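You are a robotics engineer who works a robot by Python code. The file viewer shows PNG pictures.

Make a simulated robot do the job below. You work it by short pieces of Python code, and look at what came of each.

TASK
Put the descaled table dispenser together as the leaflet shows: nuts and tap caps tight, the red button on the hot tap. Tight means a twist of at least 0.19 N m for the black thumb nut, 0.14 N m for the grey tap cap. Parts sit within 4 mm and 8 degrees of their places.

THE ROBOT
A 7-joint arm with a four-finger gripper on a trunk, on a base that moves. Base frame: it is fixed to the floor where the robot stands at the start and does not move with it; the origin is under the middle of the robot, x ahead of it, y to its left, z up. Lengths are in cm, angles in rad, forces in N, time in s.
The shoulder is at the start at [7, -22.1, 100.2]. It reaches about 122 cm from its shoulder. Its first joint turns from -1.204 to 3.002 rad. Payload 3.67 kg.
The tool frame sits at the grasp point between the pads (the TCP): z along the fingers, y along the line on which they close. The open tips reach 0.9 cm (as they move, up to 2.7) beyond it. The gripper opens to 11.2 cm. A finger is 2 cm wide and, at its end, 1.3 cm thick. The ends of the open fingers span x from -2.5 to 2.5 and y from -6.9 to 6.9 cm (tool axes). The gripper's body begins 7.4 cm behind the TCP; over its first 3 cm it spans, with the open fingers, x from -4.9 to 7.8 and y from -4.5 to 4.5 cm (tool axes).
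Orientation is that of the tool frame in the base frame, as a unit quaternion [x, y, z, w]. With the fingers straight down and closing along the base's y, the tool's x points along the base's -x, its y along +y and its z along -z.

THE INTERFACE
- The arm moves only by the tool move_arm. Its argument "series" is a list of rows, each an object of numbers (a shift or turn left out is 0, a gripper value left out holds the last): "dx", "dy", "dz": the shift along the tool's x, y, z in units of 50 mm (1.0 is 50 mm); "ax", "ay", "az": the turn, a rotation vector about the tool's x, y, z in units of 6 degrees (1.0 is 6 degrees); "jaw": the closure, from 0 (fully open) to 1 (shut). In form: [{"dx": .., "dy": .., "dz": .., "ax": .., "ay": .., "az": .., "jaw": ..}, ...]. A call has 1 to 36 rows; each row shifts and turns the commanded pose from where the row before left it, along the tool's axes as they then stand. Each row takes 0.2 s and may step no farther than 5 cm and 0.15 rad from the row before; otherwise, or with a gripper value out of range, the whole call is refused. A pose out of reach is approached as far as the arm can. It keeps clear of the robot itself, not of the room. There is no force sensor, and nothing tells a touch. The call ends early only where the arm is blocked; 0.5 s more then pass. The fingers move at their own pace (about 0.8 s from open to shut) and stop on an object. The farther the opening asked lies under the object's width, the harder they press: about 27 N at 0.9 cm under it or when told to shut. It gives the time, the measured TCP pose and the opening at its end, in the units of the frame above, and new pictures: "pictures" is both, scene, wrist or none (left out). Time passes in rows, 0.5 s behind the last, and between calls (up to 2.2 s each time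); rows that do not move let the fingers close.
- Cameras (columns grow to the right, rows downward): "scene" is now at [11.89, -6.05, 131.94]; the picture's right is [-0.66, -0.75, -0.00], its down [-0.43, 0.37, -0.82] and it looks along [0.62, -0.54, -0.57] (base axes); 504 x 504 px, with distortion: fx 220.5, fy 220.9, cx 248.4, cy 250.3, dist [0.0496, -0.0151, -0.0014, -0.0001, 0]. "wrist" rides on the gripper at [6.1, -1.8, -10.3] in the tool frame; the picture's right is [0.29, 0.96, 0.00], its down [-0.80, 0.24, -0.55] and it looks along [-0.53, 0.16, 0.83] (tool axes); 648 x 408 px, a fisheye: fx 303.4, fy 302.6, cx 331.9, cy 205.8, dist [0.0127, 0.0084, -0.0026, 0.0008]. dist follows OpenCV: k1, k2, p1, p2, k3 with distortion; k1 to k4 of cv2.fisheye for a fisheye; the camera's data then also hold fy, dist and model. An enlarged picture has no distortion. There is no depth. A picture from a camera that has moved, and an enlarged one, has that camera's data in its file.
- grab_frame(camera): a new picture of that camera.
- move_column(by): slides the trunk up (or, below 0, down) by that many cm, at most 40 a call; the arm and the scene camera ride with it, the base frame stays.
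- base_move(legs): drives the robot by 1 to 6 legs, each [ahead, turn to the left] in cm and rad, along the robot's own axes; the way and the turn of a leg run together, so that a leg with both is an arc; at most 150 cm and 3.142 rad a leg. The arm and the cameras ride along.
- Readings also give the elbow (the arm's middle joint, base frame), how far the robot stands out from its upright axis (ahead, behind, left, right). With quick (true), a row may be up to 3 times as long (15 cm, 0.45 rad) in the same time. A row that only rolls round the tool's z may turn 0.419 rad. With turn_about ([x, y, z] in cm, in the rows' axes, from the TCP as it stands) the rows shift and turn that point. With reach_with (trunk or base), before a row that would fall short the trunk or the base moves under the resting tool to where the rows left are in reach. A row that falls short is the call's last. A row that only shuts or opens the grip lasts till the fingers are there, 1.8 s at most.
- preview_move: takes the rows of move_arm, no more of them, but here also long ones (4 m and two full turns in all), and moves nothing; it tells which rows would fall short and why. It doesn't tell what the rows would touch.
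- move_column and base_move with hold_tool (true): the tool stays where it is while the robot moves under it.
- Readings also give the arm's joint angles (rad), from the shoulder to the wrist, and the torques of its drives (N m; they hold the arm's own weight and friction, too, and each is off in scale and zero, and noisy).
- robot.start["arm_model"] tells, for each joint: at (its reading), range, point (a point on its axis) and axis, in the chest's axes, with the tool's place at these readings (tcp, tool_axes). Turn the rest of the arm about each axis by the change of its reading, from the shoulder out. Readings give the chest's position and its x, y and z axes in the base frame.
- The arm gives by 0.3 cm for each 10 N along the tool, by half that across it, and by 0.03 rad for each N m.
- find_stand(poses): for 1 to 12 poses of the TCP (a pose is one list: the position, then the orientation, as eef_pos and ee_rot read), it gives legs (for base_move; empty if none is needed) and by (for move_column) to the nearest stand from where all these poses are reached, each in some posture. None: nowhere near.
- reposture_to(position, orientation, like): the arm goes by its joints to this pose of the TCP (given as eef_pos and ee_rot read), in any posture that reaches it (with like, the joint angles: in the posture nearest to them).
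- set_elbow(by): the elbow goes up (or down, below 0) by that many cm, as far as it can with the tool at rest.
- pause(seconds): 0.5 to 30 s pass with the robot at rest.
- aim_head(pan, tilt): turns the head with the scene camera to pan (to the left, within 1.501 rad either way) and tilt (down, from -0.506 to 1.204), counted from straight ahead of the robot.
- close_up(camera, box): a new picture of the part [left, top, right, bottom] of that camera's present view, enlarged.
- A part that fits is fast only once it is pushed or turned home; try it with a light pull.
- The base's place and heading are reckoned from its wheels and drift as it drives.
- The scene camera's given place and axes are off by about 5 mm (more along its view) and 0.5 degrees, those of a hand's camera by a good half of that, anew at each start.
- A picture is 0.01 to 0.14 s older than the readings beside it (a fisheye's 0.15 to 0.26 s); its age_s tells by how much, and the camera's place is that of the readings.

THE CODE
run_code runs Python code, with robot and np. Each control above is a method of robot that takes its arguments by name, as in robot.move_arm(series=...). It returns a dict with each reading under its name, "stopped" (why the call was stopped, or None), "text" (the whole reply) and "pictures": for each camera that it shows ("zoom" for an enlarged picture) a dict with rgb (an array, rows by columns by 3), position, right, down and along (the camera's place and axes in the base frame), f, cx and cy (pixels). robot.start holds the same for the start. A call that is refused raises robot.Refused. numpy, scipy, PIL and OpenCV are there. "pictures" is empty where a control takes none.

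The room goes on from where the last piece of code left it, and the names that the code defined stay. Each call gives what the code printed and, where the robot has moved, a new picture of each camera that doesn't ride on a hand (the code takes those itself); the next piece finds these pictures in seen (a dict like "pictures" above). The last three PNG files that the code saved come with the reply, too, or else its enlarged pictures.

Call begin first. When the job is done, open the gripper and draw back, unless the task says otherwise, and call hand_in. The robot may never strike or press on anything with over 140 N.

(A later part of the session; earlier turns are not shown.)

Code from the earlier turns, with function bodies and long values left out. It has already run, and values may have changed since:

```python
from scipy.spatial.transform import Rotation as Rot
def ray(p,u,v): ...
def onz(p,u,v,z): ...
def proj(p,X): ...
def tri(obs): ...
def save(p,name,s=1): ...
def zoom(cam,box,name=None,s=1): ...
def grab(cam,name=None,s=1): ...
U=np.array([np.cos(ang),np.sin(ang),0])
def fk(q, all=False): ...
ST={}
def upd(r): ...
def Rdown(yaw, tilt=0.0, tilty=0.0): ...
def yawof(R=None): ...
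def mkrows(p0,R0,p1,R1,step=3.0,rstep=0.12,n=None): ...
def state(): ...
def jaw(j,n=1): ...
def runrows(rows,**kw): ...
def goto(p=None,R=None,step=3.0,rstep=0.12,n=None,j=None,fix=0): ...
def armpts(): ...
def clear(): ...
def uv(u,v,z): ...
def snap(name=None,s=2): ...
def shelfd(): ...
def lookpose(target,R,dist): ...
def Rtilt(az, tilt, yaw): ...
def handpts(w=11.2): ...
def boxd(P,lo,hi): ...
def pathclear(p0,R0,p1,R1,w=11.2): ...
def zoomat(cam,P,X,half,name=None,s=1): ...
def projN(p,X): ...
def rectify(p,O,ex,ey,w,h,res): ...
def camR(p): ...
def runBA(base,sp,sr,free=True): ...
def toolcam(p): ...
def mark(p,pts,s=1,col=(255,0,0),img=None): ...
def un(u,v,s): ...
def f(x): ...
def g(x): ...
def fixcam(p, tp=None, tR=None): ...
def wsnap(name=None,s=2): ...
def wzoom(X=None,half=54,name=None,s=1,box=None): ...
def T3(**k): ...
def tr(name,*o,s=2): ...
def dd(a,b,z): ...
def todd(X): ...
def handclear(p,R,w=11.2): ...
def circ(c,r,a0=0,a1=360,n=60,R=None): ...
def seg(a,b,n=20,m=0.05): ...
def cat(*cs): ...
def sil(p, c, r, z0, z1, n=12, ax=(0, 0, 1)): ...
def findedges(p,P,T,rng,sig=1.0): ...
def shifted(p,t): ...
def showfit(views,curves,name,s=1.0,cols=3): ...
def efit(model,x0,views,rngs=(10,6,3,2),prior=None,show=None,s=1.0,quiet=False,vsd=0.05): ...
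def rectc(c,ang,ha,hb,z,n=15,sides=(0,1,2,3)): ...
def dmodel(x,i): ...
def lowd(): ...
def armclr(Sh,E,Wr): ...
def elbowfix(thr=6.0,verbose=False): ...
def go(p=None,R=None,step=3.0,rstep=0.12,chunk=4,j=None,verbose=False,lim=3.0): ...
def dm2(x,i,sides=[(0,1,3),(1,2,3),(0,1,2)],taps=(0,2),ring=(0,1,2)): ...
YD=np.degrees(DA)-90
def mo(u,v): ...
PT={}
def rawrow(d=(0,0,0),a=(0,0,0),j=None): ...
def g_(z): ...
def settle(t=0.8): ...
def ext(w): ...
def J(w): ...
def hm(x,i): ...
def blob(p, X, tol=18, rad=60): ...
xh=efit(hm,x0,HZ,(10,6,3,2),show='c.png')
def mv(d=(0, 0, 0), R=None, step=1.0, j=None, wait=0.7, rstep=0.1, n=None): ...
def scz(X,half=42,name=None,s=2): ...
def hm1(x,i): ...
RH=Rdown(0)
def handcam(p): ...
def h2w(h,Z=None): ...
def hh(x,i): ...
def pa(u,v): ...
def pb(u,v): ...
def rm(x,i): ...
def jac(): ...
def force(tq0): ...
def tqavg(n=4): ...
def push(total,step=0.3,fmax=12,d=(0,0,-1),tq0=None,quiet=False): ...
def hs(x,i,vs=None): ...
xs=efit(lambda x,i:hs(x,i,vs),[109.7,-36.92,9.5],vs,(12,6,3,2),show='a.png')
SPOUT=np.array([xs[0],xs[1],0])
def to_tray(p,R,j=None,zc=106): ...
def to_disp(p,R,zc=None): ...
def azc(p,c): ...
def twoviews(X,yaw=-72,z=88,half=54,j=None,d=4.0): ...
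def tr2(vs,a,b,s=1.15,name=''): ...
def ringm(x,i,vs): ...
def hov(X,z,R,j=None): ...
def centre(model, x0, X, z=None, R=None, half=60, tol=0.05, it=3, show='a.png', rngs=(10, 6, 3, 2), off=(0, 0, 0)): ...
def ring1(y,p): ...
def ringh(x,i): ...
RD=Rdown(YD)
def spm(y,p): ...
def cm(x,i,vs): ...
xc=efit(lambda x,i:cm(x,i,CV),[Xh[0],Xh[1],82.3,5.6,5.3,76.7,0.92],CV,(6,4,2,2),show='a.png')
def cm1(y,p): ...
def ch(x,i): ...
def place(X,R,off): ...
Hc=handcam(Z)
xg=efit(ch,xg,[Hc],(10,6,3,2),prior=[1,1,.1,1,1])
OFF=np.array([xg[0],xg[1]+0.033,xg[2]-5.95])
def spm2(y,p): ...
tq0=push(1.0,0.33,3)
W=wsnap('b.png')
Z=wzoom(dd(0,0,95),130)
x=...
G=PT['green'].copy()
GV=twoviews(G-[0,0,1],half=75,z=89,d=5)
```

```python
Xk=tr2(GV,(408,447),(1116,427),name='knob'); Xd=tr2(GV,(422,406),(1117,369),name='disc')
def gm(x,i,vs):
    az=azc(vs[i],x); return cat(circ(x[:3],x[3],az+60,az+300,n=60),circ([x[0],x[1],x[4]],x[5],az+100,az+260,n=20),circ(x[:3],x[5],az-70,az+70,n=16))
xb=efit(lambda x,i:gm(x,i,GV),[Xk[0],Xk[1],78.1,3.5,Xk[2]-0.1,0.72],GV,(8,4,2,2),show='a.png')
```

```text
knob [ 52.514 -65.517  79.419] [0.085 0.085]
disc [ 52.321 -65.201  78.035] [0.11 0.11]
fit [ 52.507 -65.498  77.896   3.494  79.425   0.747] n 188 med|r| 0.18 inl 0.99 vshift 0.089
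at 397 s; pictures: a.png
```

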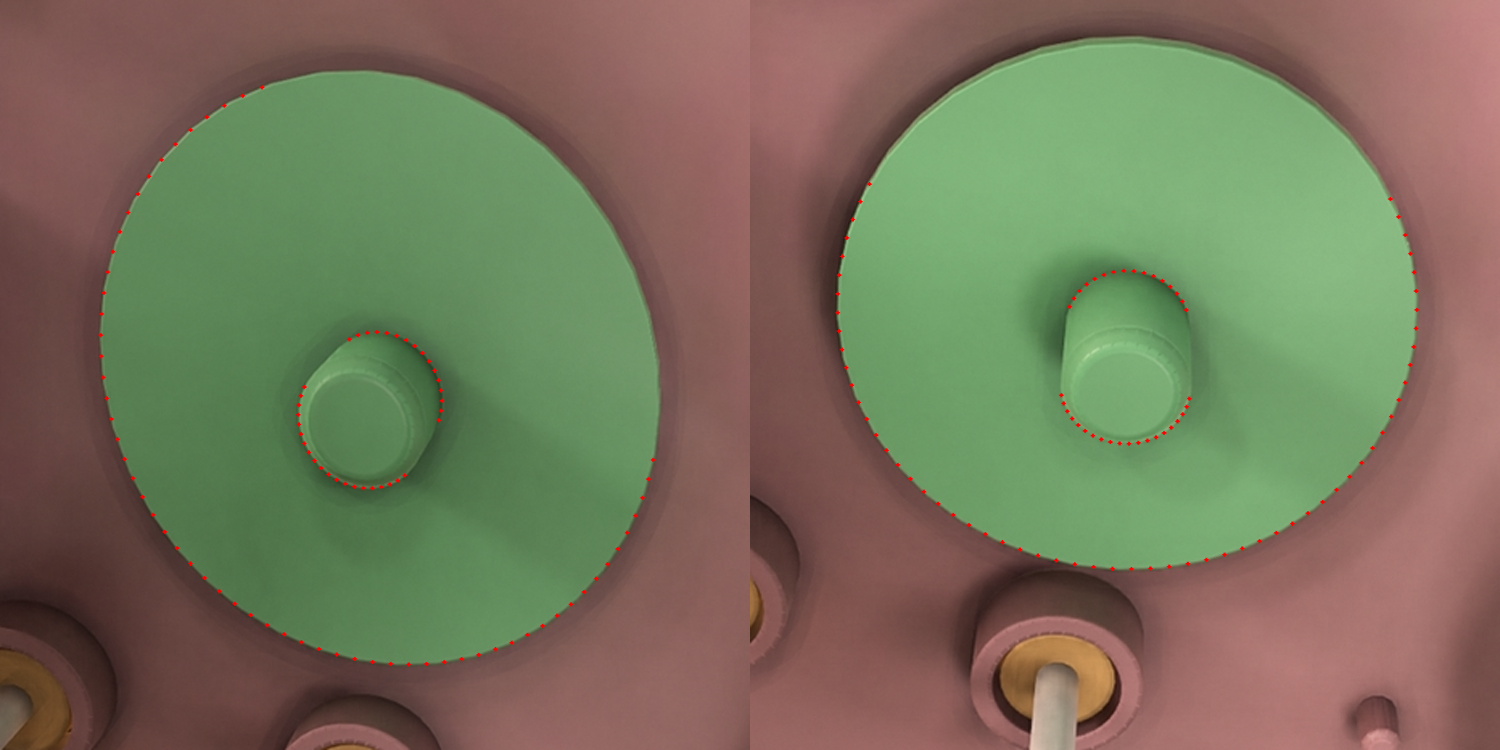

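```python
def centre(model,x0,X,z=None,R=None,half=60,tol=0.05,it=3,show='a.png',rngs=(10,6,3,2),off=(0,0,0),gain=0.8):
    x=np.array(x0[:2],float)
    for k in range(it+1):
        W=wsnap(); Z=wzoom(X,half)
        x=efit(lambda y,i:model(y,Z),x,[Z],rngs,show=show,quiet=False)
        hp=h2w(off,Z); e=np.r_[x-hp[:2],0 if z is None else z-Z['TP'][2]]
        print('   err',e,'TP',Z['TP'],'tilt',Z['TR'][:2,2]*1000)
        if (np.linalg.norm(e[:2])<tol and abs(e[2])<0.12) or k==it: break
        mv(e*[gain,gain,1],R if abs(e[2])>0.5 else None)
    ST['Z']=Z
    return x
Rg=Rdown(-72)
hov(xb,84,Rg,j=J(3.0)); settle()
def gm1(y,p):
    az=azc(p,y); return cat(circ([y[0],y[1],xb[4]],xb[5],az+100,az+260,n=20),circ([y[0],y[1],xb[2]],xb[5],az-70,az+70,n=20),circ([y[0],y[1],xb[2]-0.25],xb[3],az-25,az+25,n=14))
x=centre(gm1,xb,xb[:3],it=1,half=75)
tq0=tqavg(2); mv([0,0,80.9-ST['Z']['TP'][2]]); print(force(tq0))
x=centre(gm1,x,xb[:3],it=2,half=75,tol=0.07)
jaw(J(1.7)); jaw(1); settle(); print(ST['w'],force(tq0)); W=wsnap(); zg=W['TP'][2]; print(zg)
mv([0,0,0.5]); print(force(tq0)); mv([0,0,3]); print(force(tq0))
W=wsnap(); Z=wzoom(h2w([0,0,-2.9]),90); Hc=handcam(Z)
def gh(x,i):
    az=azc(Hc,x); R=Rot.from_rotvec([x[3]/10,x[4]/10,0]).as_matrix(); c=np.array(x[:3])
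    return cat(circ(c-0.25*R[:,2],xb[3],az-50,az+50,n=40,R=R),circ(c,xb[3],az-110,az-70,n=14,R=R),circ(c,xb[3],az+70,az+100,n=14,R=R),circ(c+R[:,2]*(xb[4]-xb[2]),xb[5],az+130,az+230,n=14,R=R),circ(c,xb[5],az-50,az+10,n=10,R=R))
xg=efit(gh,[0.06,0.03,xb[2]-zg,0,0],[Hc],(8,5,3,2),prior=[1,1,.05,.2,.2],show='b.png')
```

```text
fit [ 52.638 -65.425] n 53 med|r| 0.41 inl 0.83 
   err [0.115 0.137 0.   ] TP [ 52.523 -65.562  83.888] tilt [ 4.806 -2.188]
fit [ 52.521 -65.509] n 53 med|r| 0.18 inl 1.00 
   err [ 0.069 -0.035  0.   ] TP [ 52.452 -65.474  83.996] tilt [ 3.911 -3.26 ]
[-0.507  0.636  0.176 -0.12  -0.083 -0.016]
fit [ 52.575 -65.49 ] n 54 med|r| 0.39 inl 0.72 
   err [0.054 0.058 0.   ] TP [ 52.521 -65.548  80.88 ] tilt [ 4.792 -1.663]
fit [ 52.578 -65.51 ] n 53 med|r| 0.24 inl 0.85 
   err [ 0.038 -0.047  0.   ] TP [ 52.54  -65.463  80.89 ] tilt [ 4.827 -2.546]
1.02 [-0.101  0.682 -0.357 -0.158 -0.041 -0.005]
80.89824530504883
[-0.43   0.721 -0.227 -0.176 -0.056 -0.013]
[-0.174 -0.057 -0.051 -0.023 -0.033 -0.028]
fit [ 0.117  0.034 -2.96   0.008 -0.166] n 80 med|r| 0.28 inl 0.95
at 409 s; pictures: scene, a.png, b.png
```

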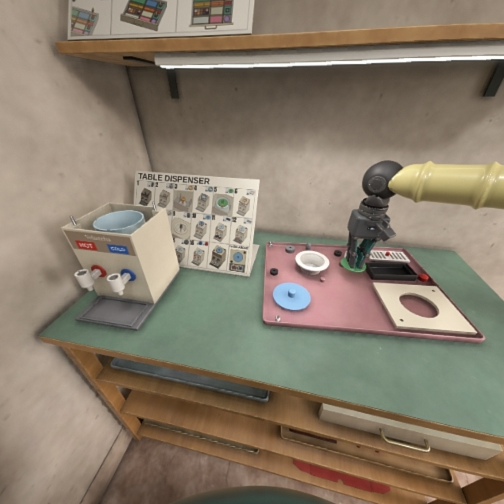

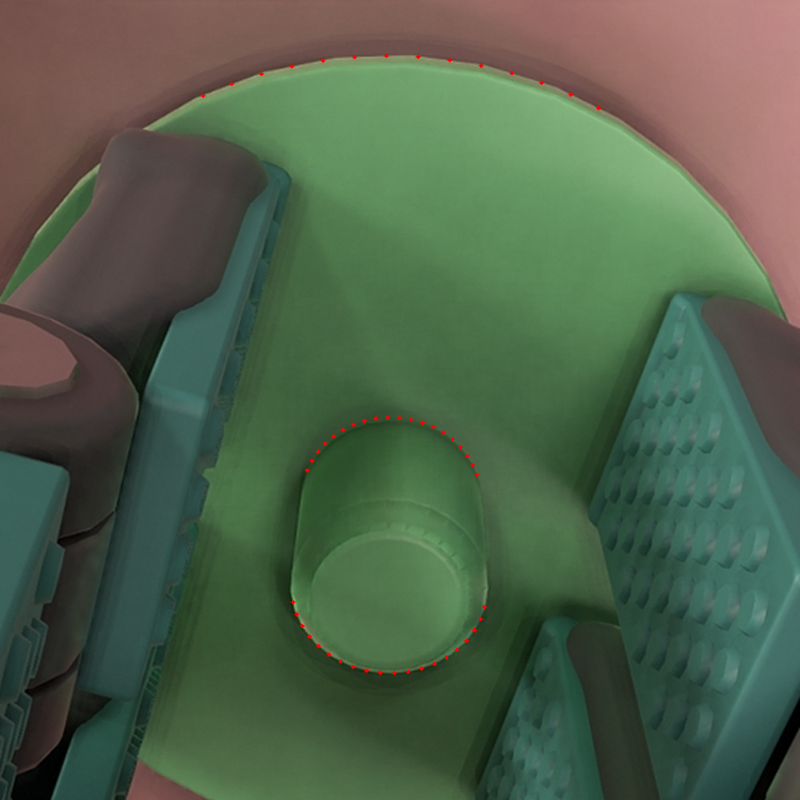

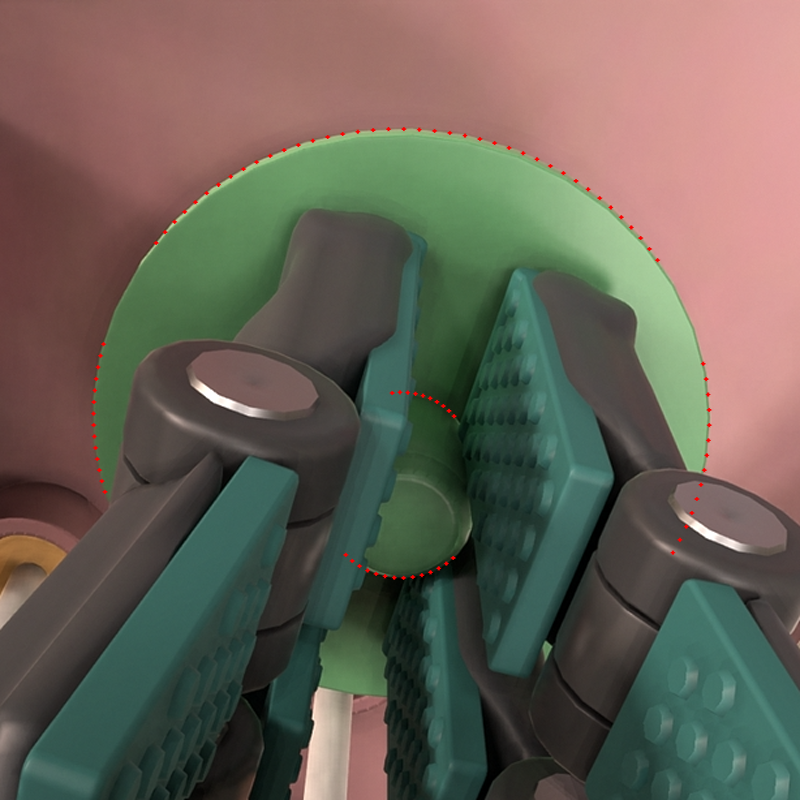

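```python
go(ST['p']+[0,0,8]); go(uv(60,-60,98)); go(uv(80,-50,116),Rdown(YD)); state()
pv=robot.preview_move(series=mkrows(ST['p'],ST['R'],uv(80,-46,124),Rtilt(150,20,YD)))['text']; print(pv)
go(uv(80,-48,122),RD); settle(); state()
SZ=scz(h2w([0,0,-2.5]),42,'a.png',2.5)
```

```text
t 416.9 p [ 88.86 -32.73 115.93] yaw -76.60 zaxis [-0.004 -0.002 -1.   ] w 1.02 
  q [ 2.628  0.274  1.208  1.648 -0.576 -1.559  1.435] tq [ 29.49   5.61  10.58 -15.93   0.02   0.17  -0.23] elbow [41.11, -35.63, 135.89] chest [53.73, 9.58, 92.11]
every row is in reach
t 418.8 p [ 87.86 -30.26 122.2 ] yaw -76.93 zaxis [-0.006 -0.001 -1.   ] w 1.02 
  q [ 2.672  0.262  1.25   1.566 -0.527 -1.656  1.443] tq [ 27.67   6.25   9.41 -16.22   0.12   0.2   -0.21] elbow [40.51, -33.45, 137.55] chest [53.73, 9.59, 92.13]
at 419 s; pictures: scene, a.png
```

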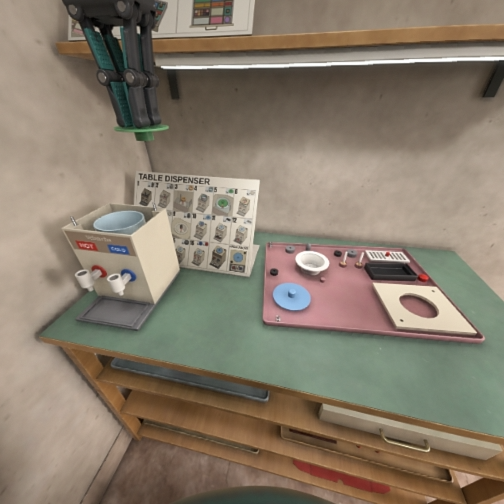

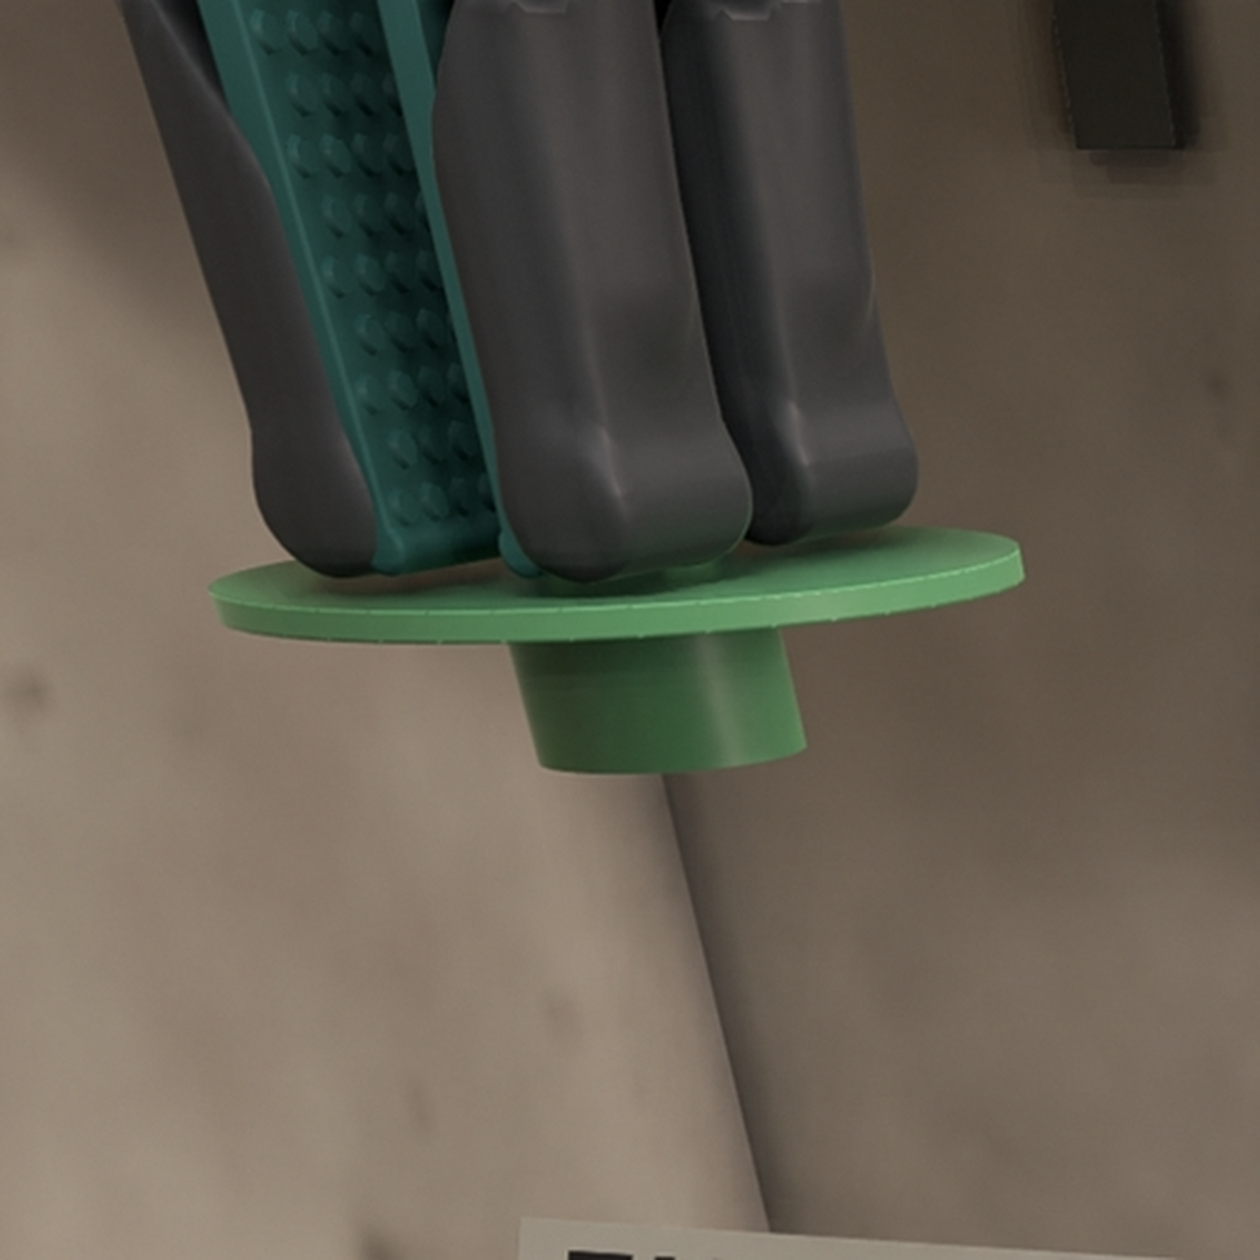

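```python
OFF=np.array([0.10,0.035,-4.5])
go(uv(86,-52,109),RD); go(place(SPOUT+[0,0,102.5],RD,OFF),RD); go(place(SPOUT+[0,0,94.0],RD,OFF),RD,step=1.5); settle()
def rim1(y,p):
    az=azc(p,y); return cat(circ([y[0]-0.02,y[1],97.61],xc[3],az-75,az+75,n=70))
x=centre(rim1,SPOUT,h2w([-3,0,-2]),it=3,off=OFF,half=150,tol=0.06); save(ST['W'],'b.png',2)
tq0=push(2.4,0.3,5)
W=wsnap('c.png'); print(h2w(OFF,W))
```

```text
fit [109.634 -36.888] n 70 med|r| 0.42 inl 0.96 
   err [-0.297  0.17   0.   ] TP [109.862 -36.988  98.467] tilt [2.656 4.277]
fit [109.613 -36.904] n 70 med|r| 0.36 inl 0.97 
   err [-0.089 -0.041  0.   ] TP [109.636 -36.788  98.434] tilt [2.331 3.209]
fit [109.593 -36.928] n 70 med|r| 0.34 inl 1.00 
   err [0.001 0.023 0.   ] TP [109.528 -36.872  98.437] tilt [1.495 2.299]
  cmd 0.30 went 0.18 p [109.63 -36.88  98.2 ] F [-0.1 -0.2  0.1] M [-0.04 -0.03 -0.01] w 1.02
  cmd 0.60 went 0.55 p [109.56 -36.79  97.83] F [-0.3 -0.1  0.2] M [ 0.01 -0.03  0.01] w 1.02
  cmd 0.90 went 0.81 p [109.52 -36.88  97.57] F [ 0.  -0.   0.3] M [-0.01  0.01 -0.  ] w 1.02
  cmd 1.20 went 1.15 p [109.62 -36.76  97.23] F [-0.7  0.2 -0.3] M [-0.02 -0.11  0.01] w 1.02
  cmd 1.50 went 1.36 p [109.57 -36.66  97.02] F [-0.2 -0.1  0.4] M [0.05 0.04 0.  ] w 1.02
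  cmd 1.80 went 1.65 p [109.63 -36.66  96.73] F [ 0.   0.1 -0.1] M [-0.04  0.01 -0.  ] w 1.02
  cmd 2.10 went 2.03 p [109.58 -36.73  96.35] F [-0.3 -0.  -1.9] M [-0.01 -0.02 -0.  ] w 1.02
  cmd 2.40 went 2.03 p [109.58 -36.73  96.35] F [-0.4 -0.  -6.7] M [-0.08  0.06 -0.  ] w 1.02
[109.671 -36.794  91.848]
at 437 s; pictures: scene, a.png, b.png, c.png
```

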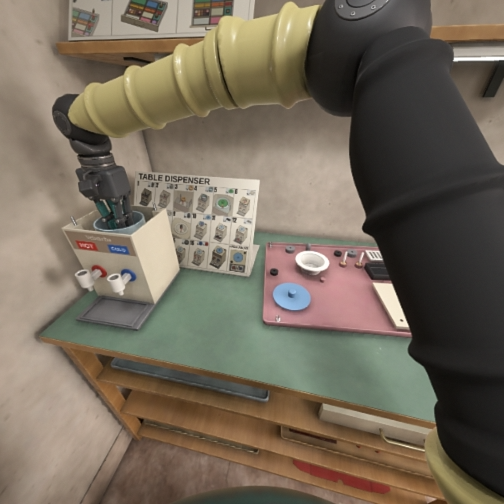

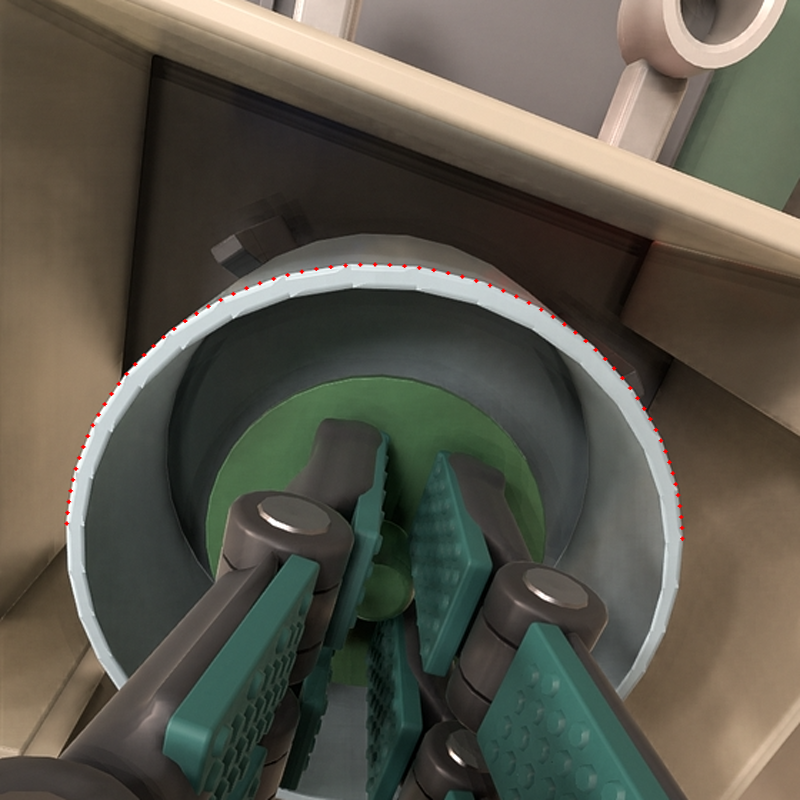

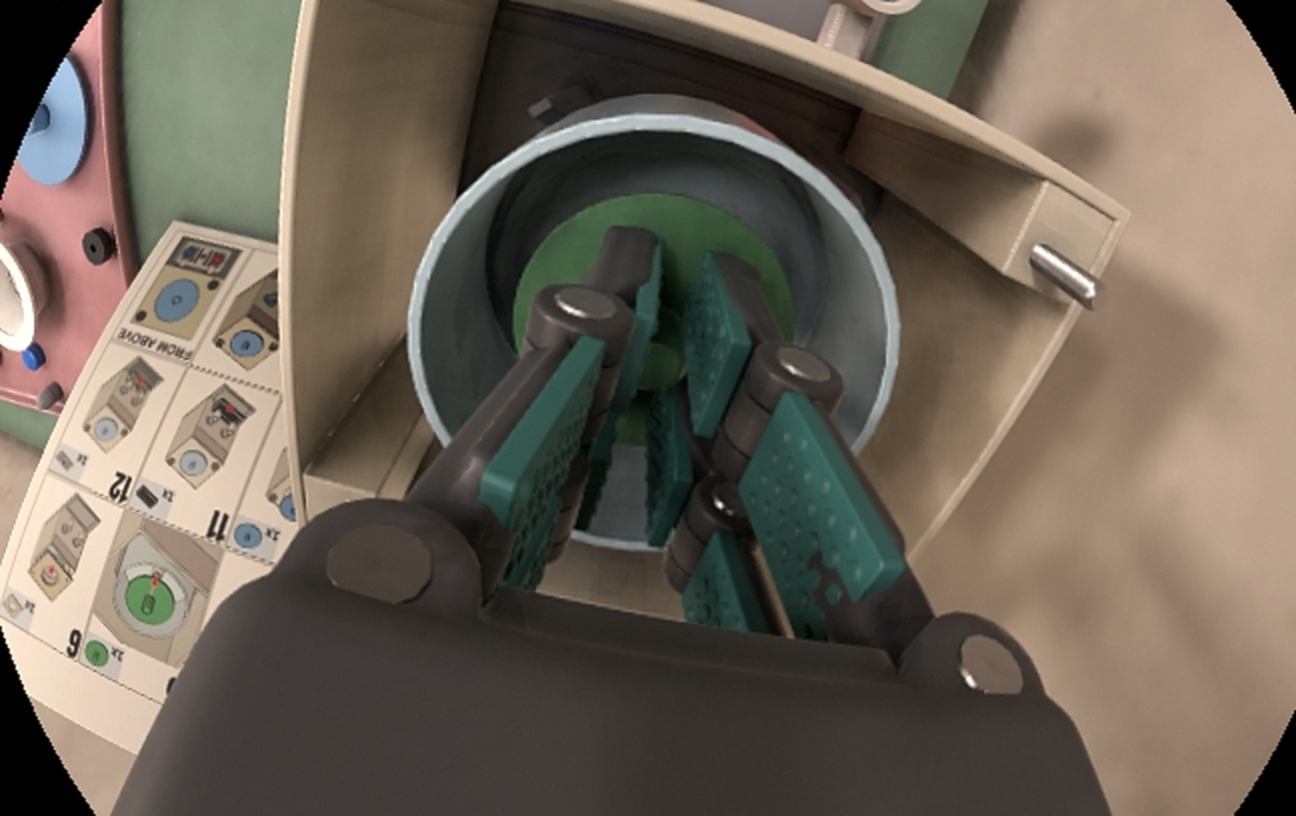

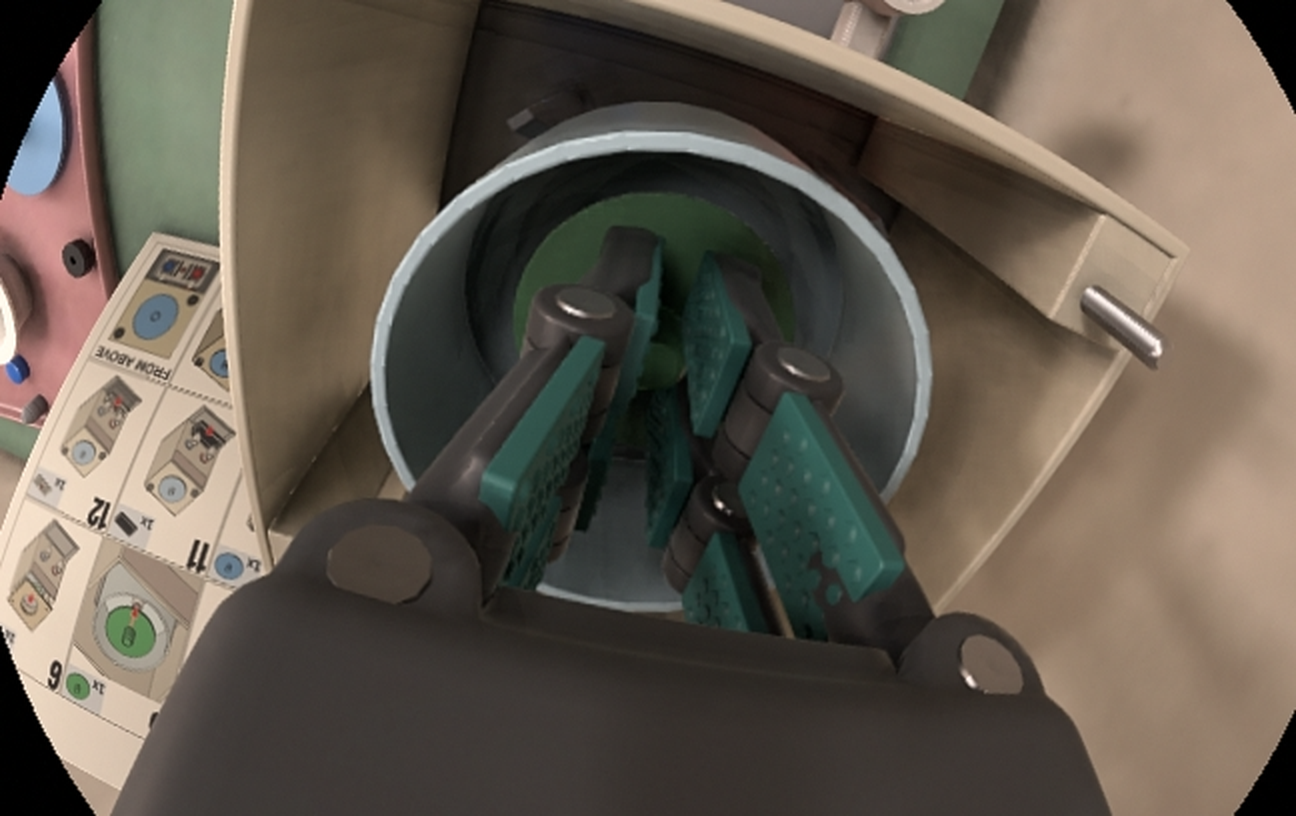

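```python
push(0.4,0.2,14,tq0=tq0)
mv([0,0,0.6]); print(force(tq0),ST['p']); jaw(J(3.0)); settle(0.5); mv([0,0,6]); go(dd(0,0,105),RD,j=J(9)); settle()
W=wsnap('b.png'); Z=wzoom(dd(0,0,95),130)
x=efit(lambda x,i:gm([x[0],x[1],x[2],xb[3],x[2]+xb[4]-xb[2],xb[5]],0,[Z]),[*SPOUT[:2],93.4],[Z],(6,4,2,2)); print(todd(x[:3]))
SF=dd(6.45,5.5,99.5); SB=dd(-6.45,-5.5,99.5)
SVF=[];SVB=[]
for p,R in [(dd(5,4,105),RD),(dd(1,9,105),Rdown(YD+30))]:
    go(p,R,j=0); settle(); W=wsnap(); SVF.append(wzoom(SF,54))
for p,R in [(dd(-8,-2,105),Rdown(YD+30)),(dd(-4,-3.5,104.5),Rdown(YD-10))]:
    print(pathclear(ST['p'],ST['R'],p,R)); print(go(p,R)); settle(); W=wsnap(); SVB.append(wzoom(SB,54))
save(np.vstack([np.hstack([v['rgb'] for v in SVF]),np.hstack([v['rgb'] for v in SVB])]),'a.png')
```

```text
cmd 0.20 went 0.00 p [109.58 -36.73  96.35] F [  2.2   0.8 -10.7] M [-0.08  0.03 -0.02] w 1.02
  cmd 0.40 went 0.00 p [109.58 -36.73  96.35] F [ -0.7   0.6 -17. ] M [-0.1   0.1  -0.02] w 1.02
[-0.464  0.251 -5.179 -0.069  0.022 -0.021] [109.57 -36.74  96.35]
fit [109.715 -36.881  93.401] n 92 med|r| 0.11 inl 1.00 
[-0.035 -0.033 93.401]
{'disp': 3.7, 'tap': 14.0, 'leaf': 15.2, 'shelf': 8.0, 'wall': 10.3, 'tray': 24.0}
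8.331189297872434
{'disp': 3.2, 'tap': 14.3, 'leaf': 15.1, 'shelf': 6.5, 'wall': 15.1, 'tray': 24.1}
6.823030469992192
at 455 s; pictures: scene, b.png, a.png
```

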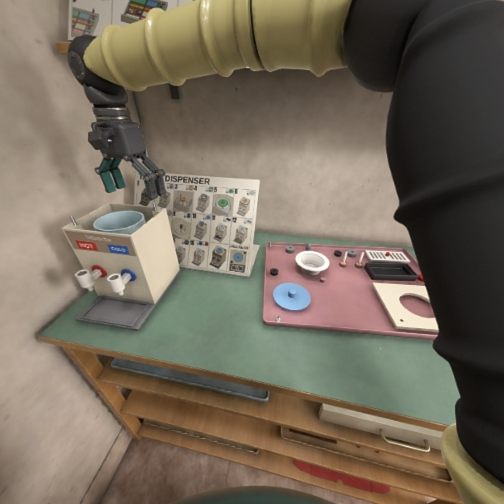

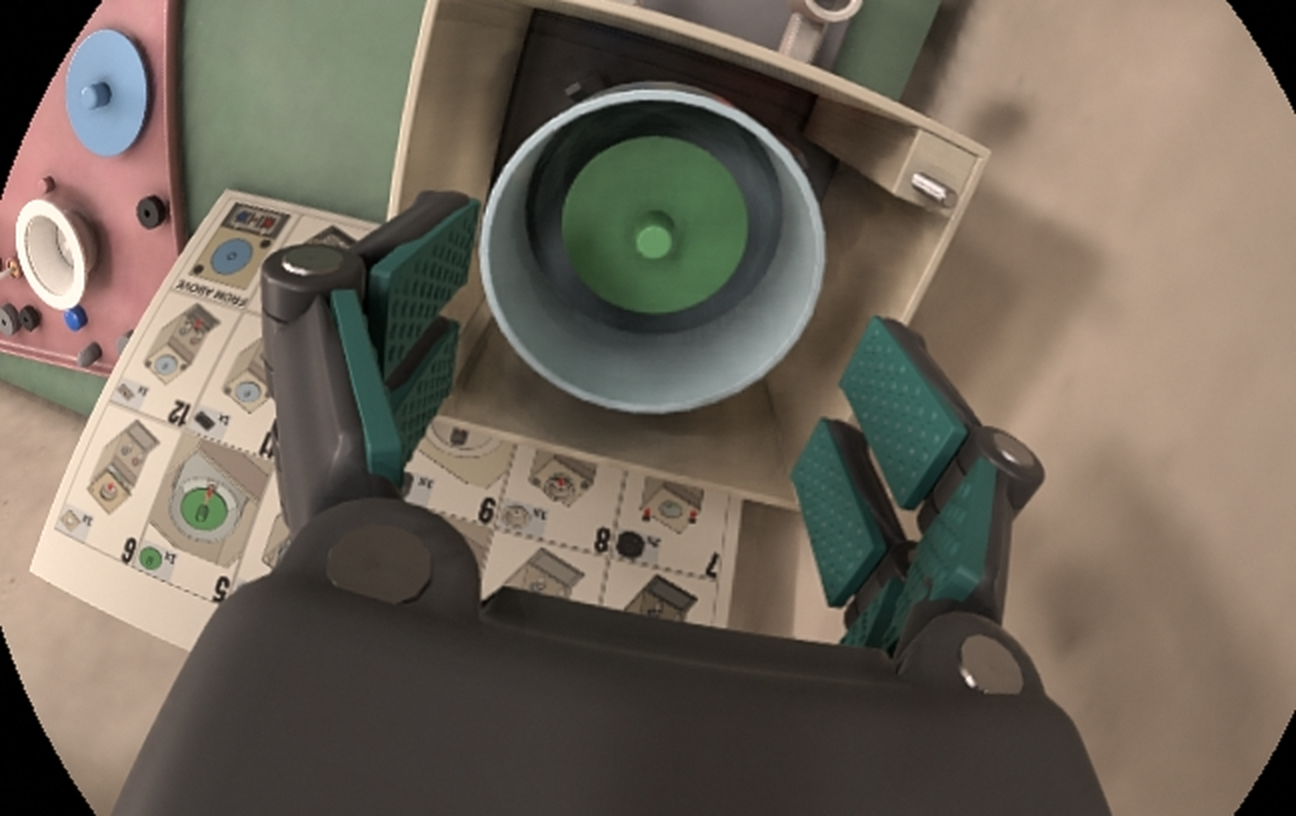

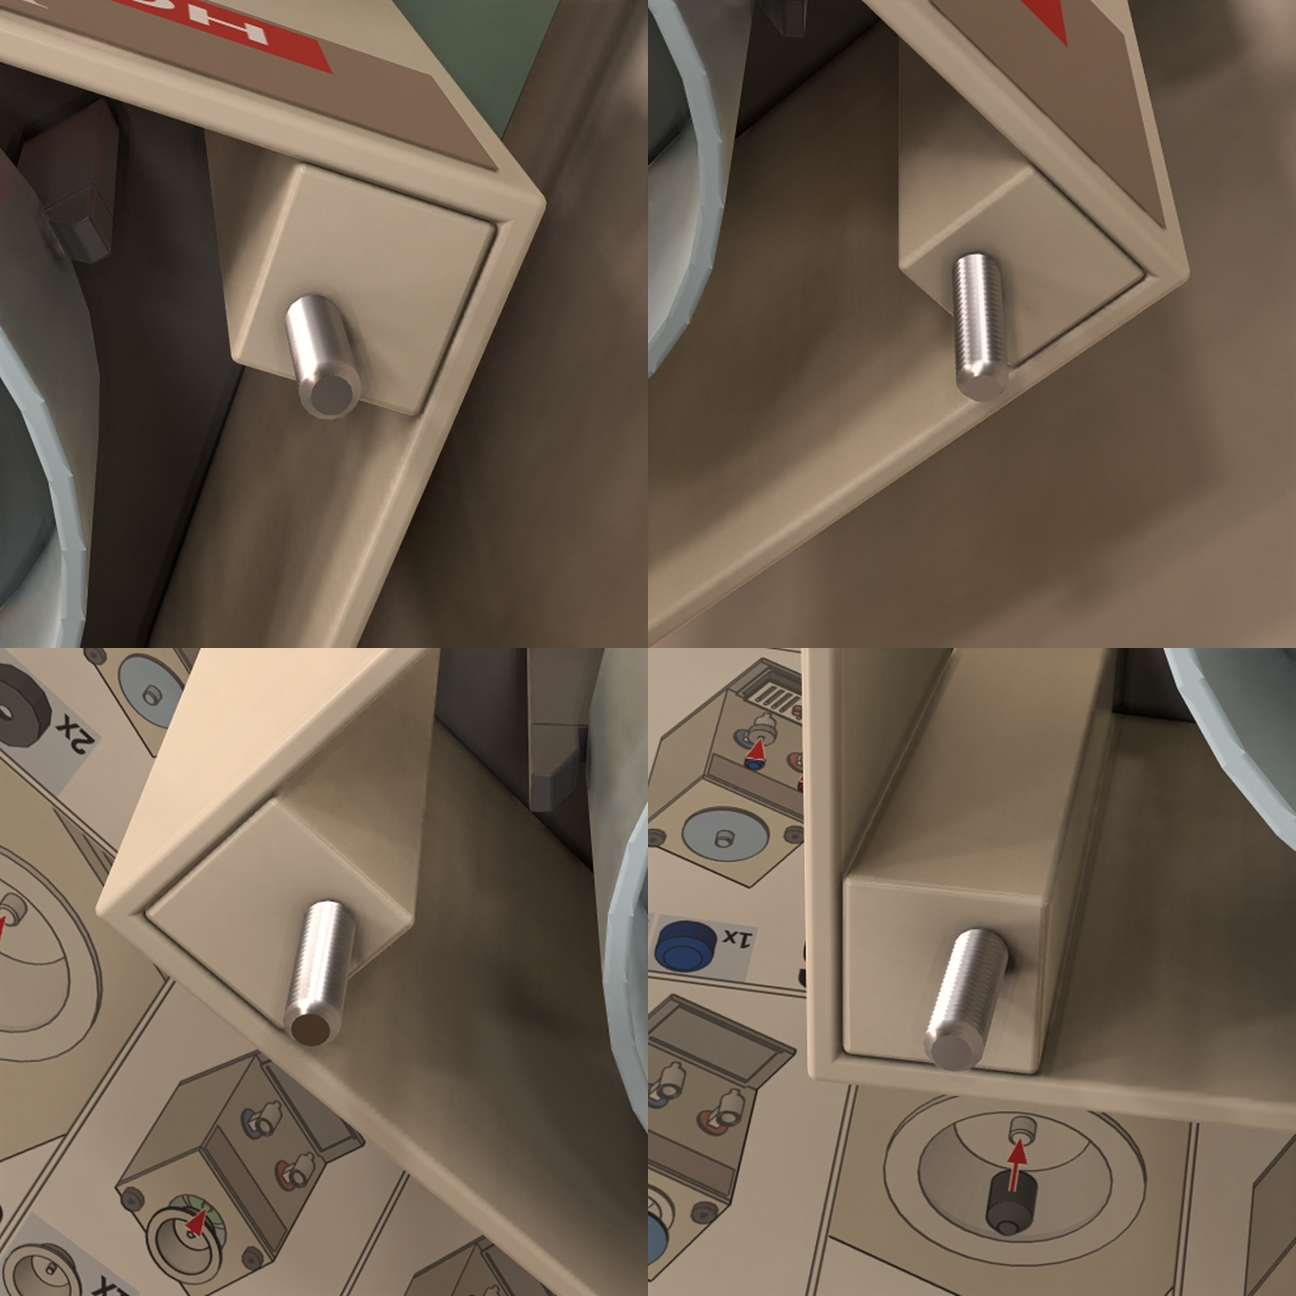

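```python
Xf,r=tri([(SVF[0],332,396),(SVF[1],983-648,381)]); print(Xf,todd(Xf),r)
Xbk,r=tri([(SVB[0],310,1029-648),(SVB[1],951-648,1051-648)]); print(Xbk,todd(Xbk),r)
def stm(x,i,vs):
    p=vs[i]; az=azc(p,x); return cat(sil(p,x[:2],x[3],98.7,x[2]-0.3,12),circ([x[0],x[1],x[2]-0.14],x[3],az+110,az+250,n=12),circ([x[0],x[1],98.35],x[3],az-60,az+60,n=10))
xsf=efit(lambda x,i:stm(x,i,SVF),[*Xf,0.3],SVF,(6,4,2,2),show='a.png'); xsb=efit(lambda x,i:stm(x,i,SVB),[*Xbk,0.3],SVB,(6,4,2,2))
print(todd(xsf[:3]),todd(xsb[:3]),np.linalg.norm(xsf[:2]-xsb[:2]),(xsf+xsb)/2,np.degrees(np.arctan2(*(xsf-xsb)[1::-1])))
PC=(PT['plateH1']+PT['plateH2'])/2
go(dd(-6,2,106)); to_tray(np.r_[PC[:2],97],Rdown(-72))
PV=twoviews(PC,half=160,z=92,d=6)
save(np.hstack([v['rgb'] for v in PV]),'b.png',1.15)
go(uv(45,-66,97)); upd(robot.aim_head(pan=-0.5,tilt=0.7)); scz(PC,55,name='c.png');
```

```text
[114.907 -30.04  100.424] [  6.572   5.452 100.424] [0.037 0.037]
[104.525 -43.749 100.707] [ -6.648  -5.546 100.707] [0.021 0.021]
fit [114.899 -30.037 100.504   0.294] n 89 med|r| 0.29 inl 0.88 vshift 0.034
fit [104.513 -43.73  100.763   0.289] n 86 med|r| 0.28 inl 0.87 vshift 0.031
[  6.565   5.457 100.504] [ -6.655  -5.525 100.763] 17.18623245935871 [109.706 -36.884 100.634   0.291] 52.82038265627916
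at 475 s; pictures: scene, a.png, b.png, c.png
```

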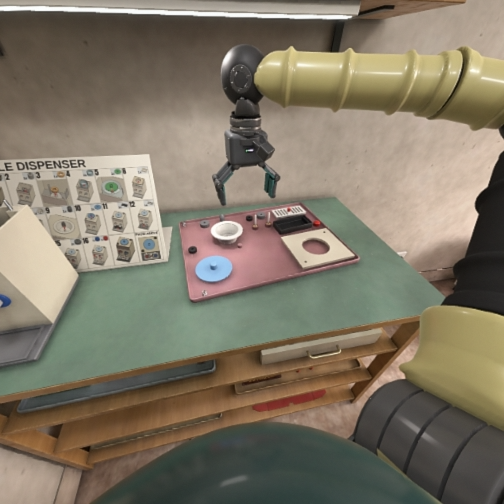

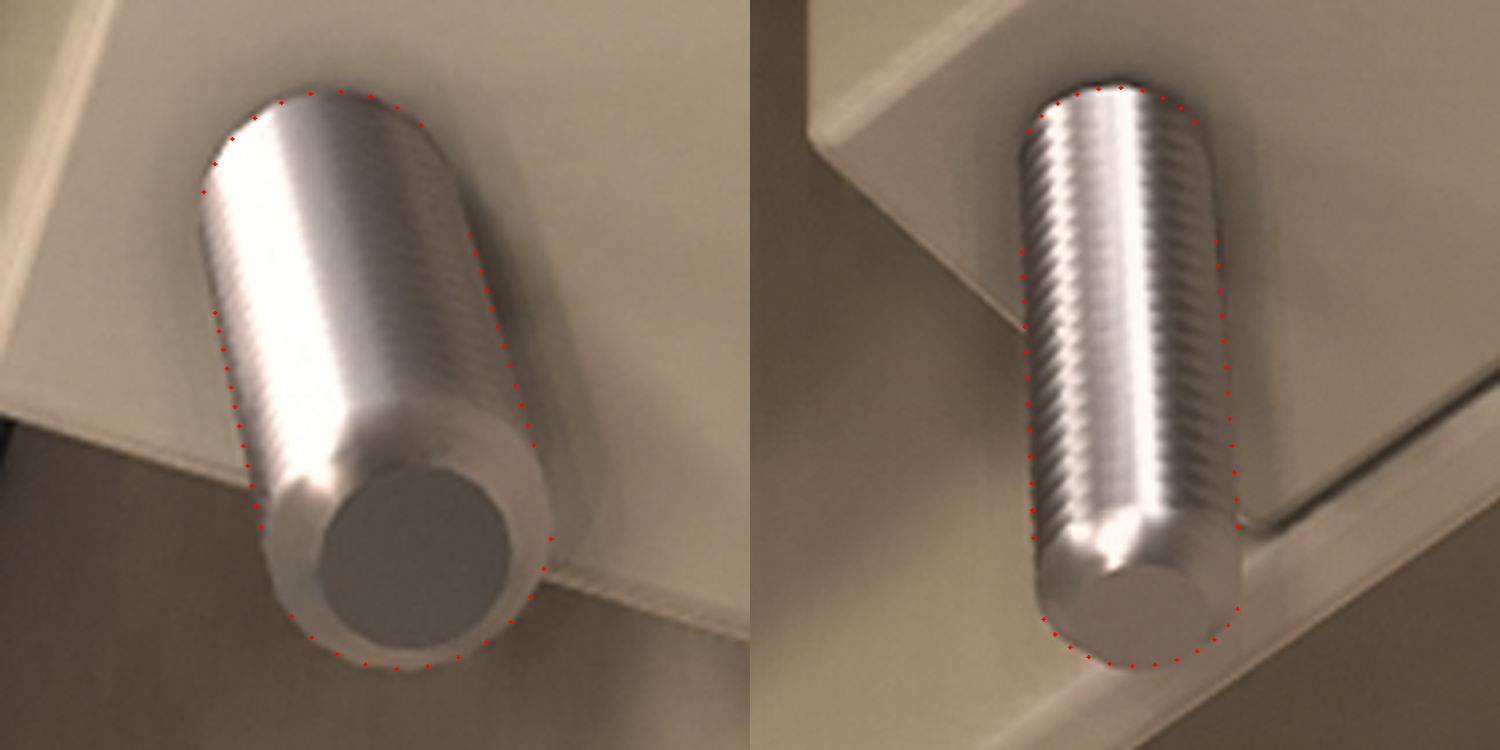

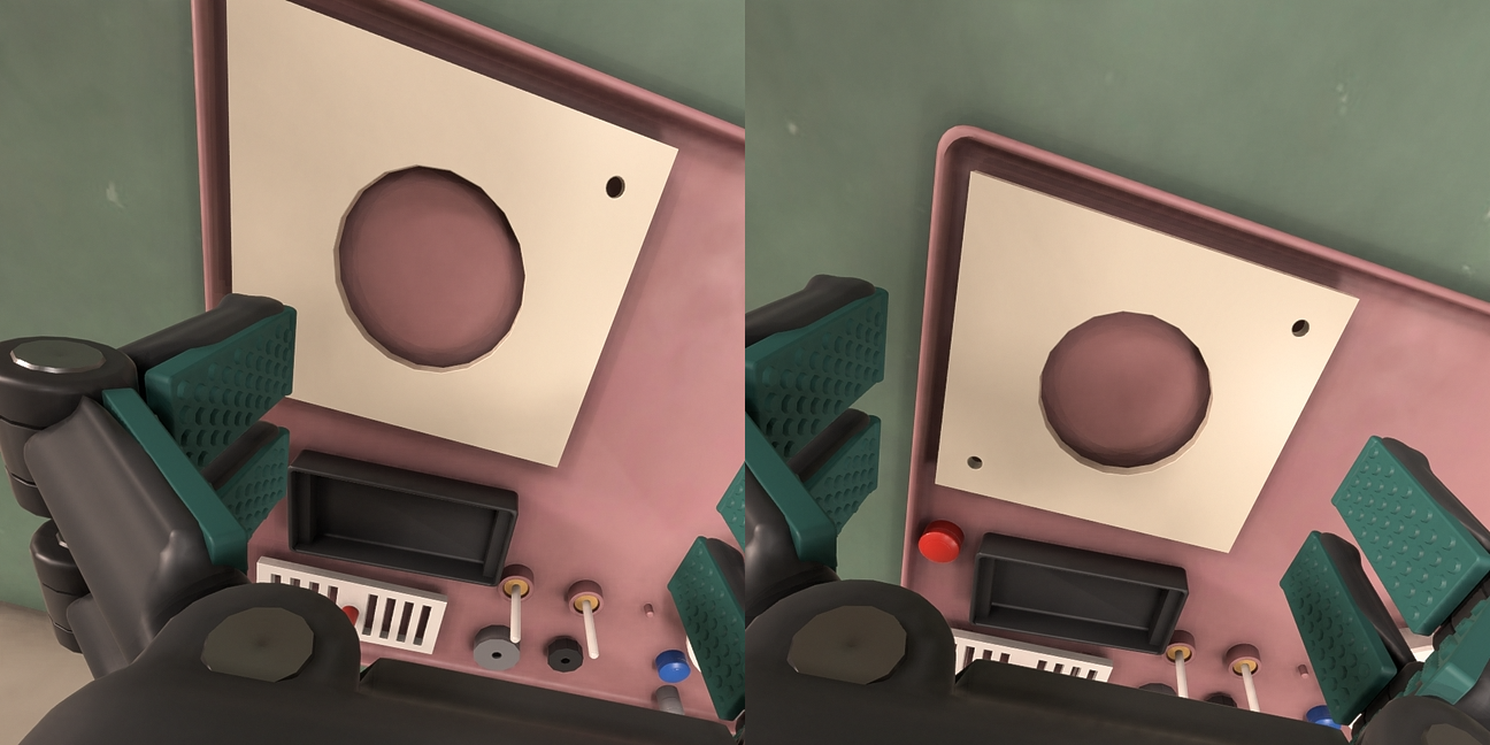

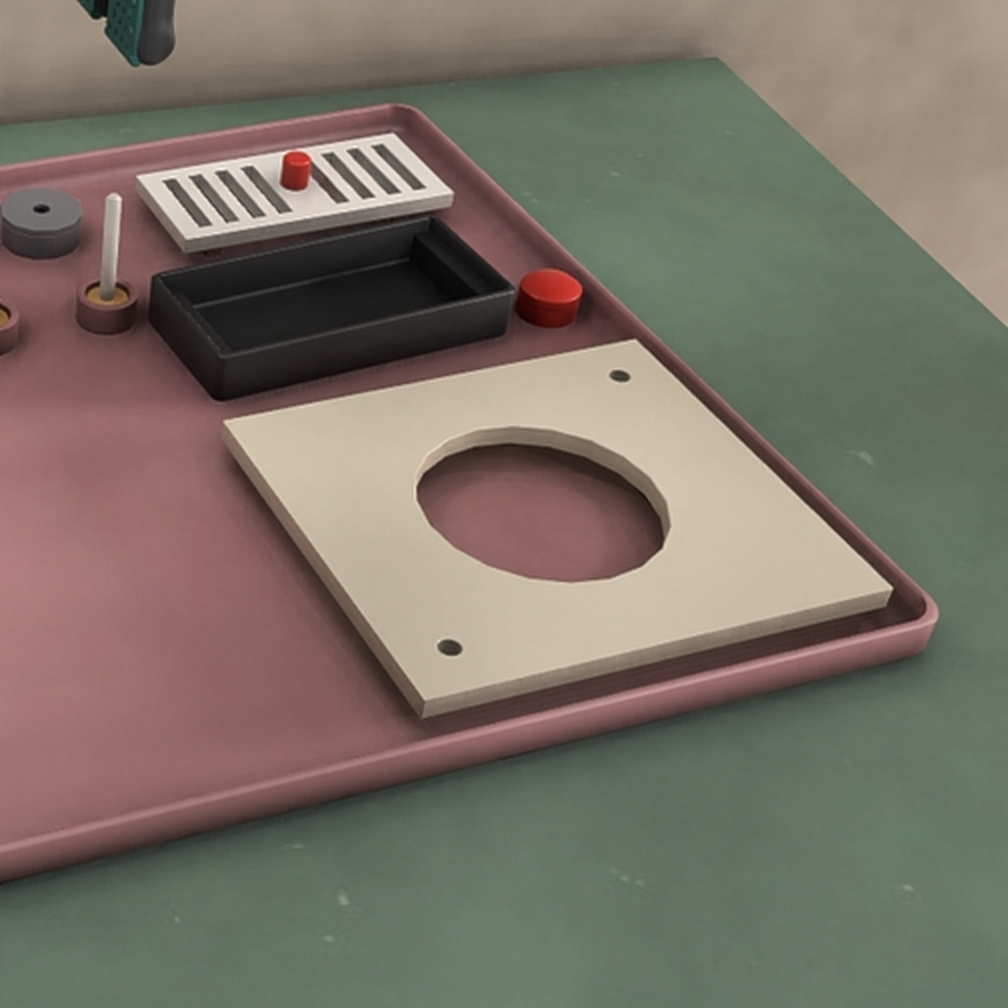

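```python
H2=tr2(PV,(615,187),(1300,328),name='h2'); C1=tr2(PV,(679,150),(1360,299),name='c1'); C2=tr2(PV,(556,467),(1228,553),name='c2')
H1=onz(PV[1],*un(975-745,462,1.15),H2[2]); C3=onz(PV[1],*un(935-745,484,1.15),H2[2]); print(H1,C3,np.linalg.norm(H1-H2),np.linalg.norm(C1-C2),np.linalg.norm(C2-C3))
def plate(c,an,P,sides=(0,1,2,3),holes=(1,-1),big=(0,360),R=None):
    # P: ha,hb,R,hole a,hole b,hole r ; c = centre of top face
    Rz=Rot.from_euler('z',an).as_matrix(); Rz=Rz if R is None else R@Rz
    cs=[rectc([0,0],0,P[0],P[1],0,25,sides)]+[circ([s*P[3],s*P[4],0],P[5],n=12) for s in holes]
    if big: cs.append(circ([0,0,0],P[2],*big,n=54))
    A,T=cat(*cs); return A@Rz.T+np.array(c),T@Rz.T
c=(H1+H2)/2; an=np.arctan2(*(C2-C3)[1::-1])
xp=efit(lambda x,i:plate(x[:3],x[3]/10,x[4:],sides=[(0,2,3),(1,2,3)][i],holes=[(1,),(1,-1)][i]),[*c,an*10,8.5,7.5,4.1,6.6,5.5,0.38],PV,(6,4,2,2),show='a.png'); print(np.degrees(xp[3]/10))
```

```text
h2 [ 40.563 -51.347  78.091] [0.004 0.004]
c1 [ 41.83  -48.935  78.021] [0.006 0.006]
c2 [ 46.446 -63.05   78.292] [0.011 0.011]
[ 31.693 -66.139  78.091] [ 30.544 -68.618  78.091] 17.247843528667754 14.853745259353133 16.84990340424658
fit [ 36.114 -58.739  78.157   3.266   8.478   7.476   4.199   6.58    5.586   0.368] n 287 med|r| 0.09 inl 0.97 vshift 0.004
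18.7111368466996
at 475 s; pictures: a.png
```

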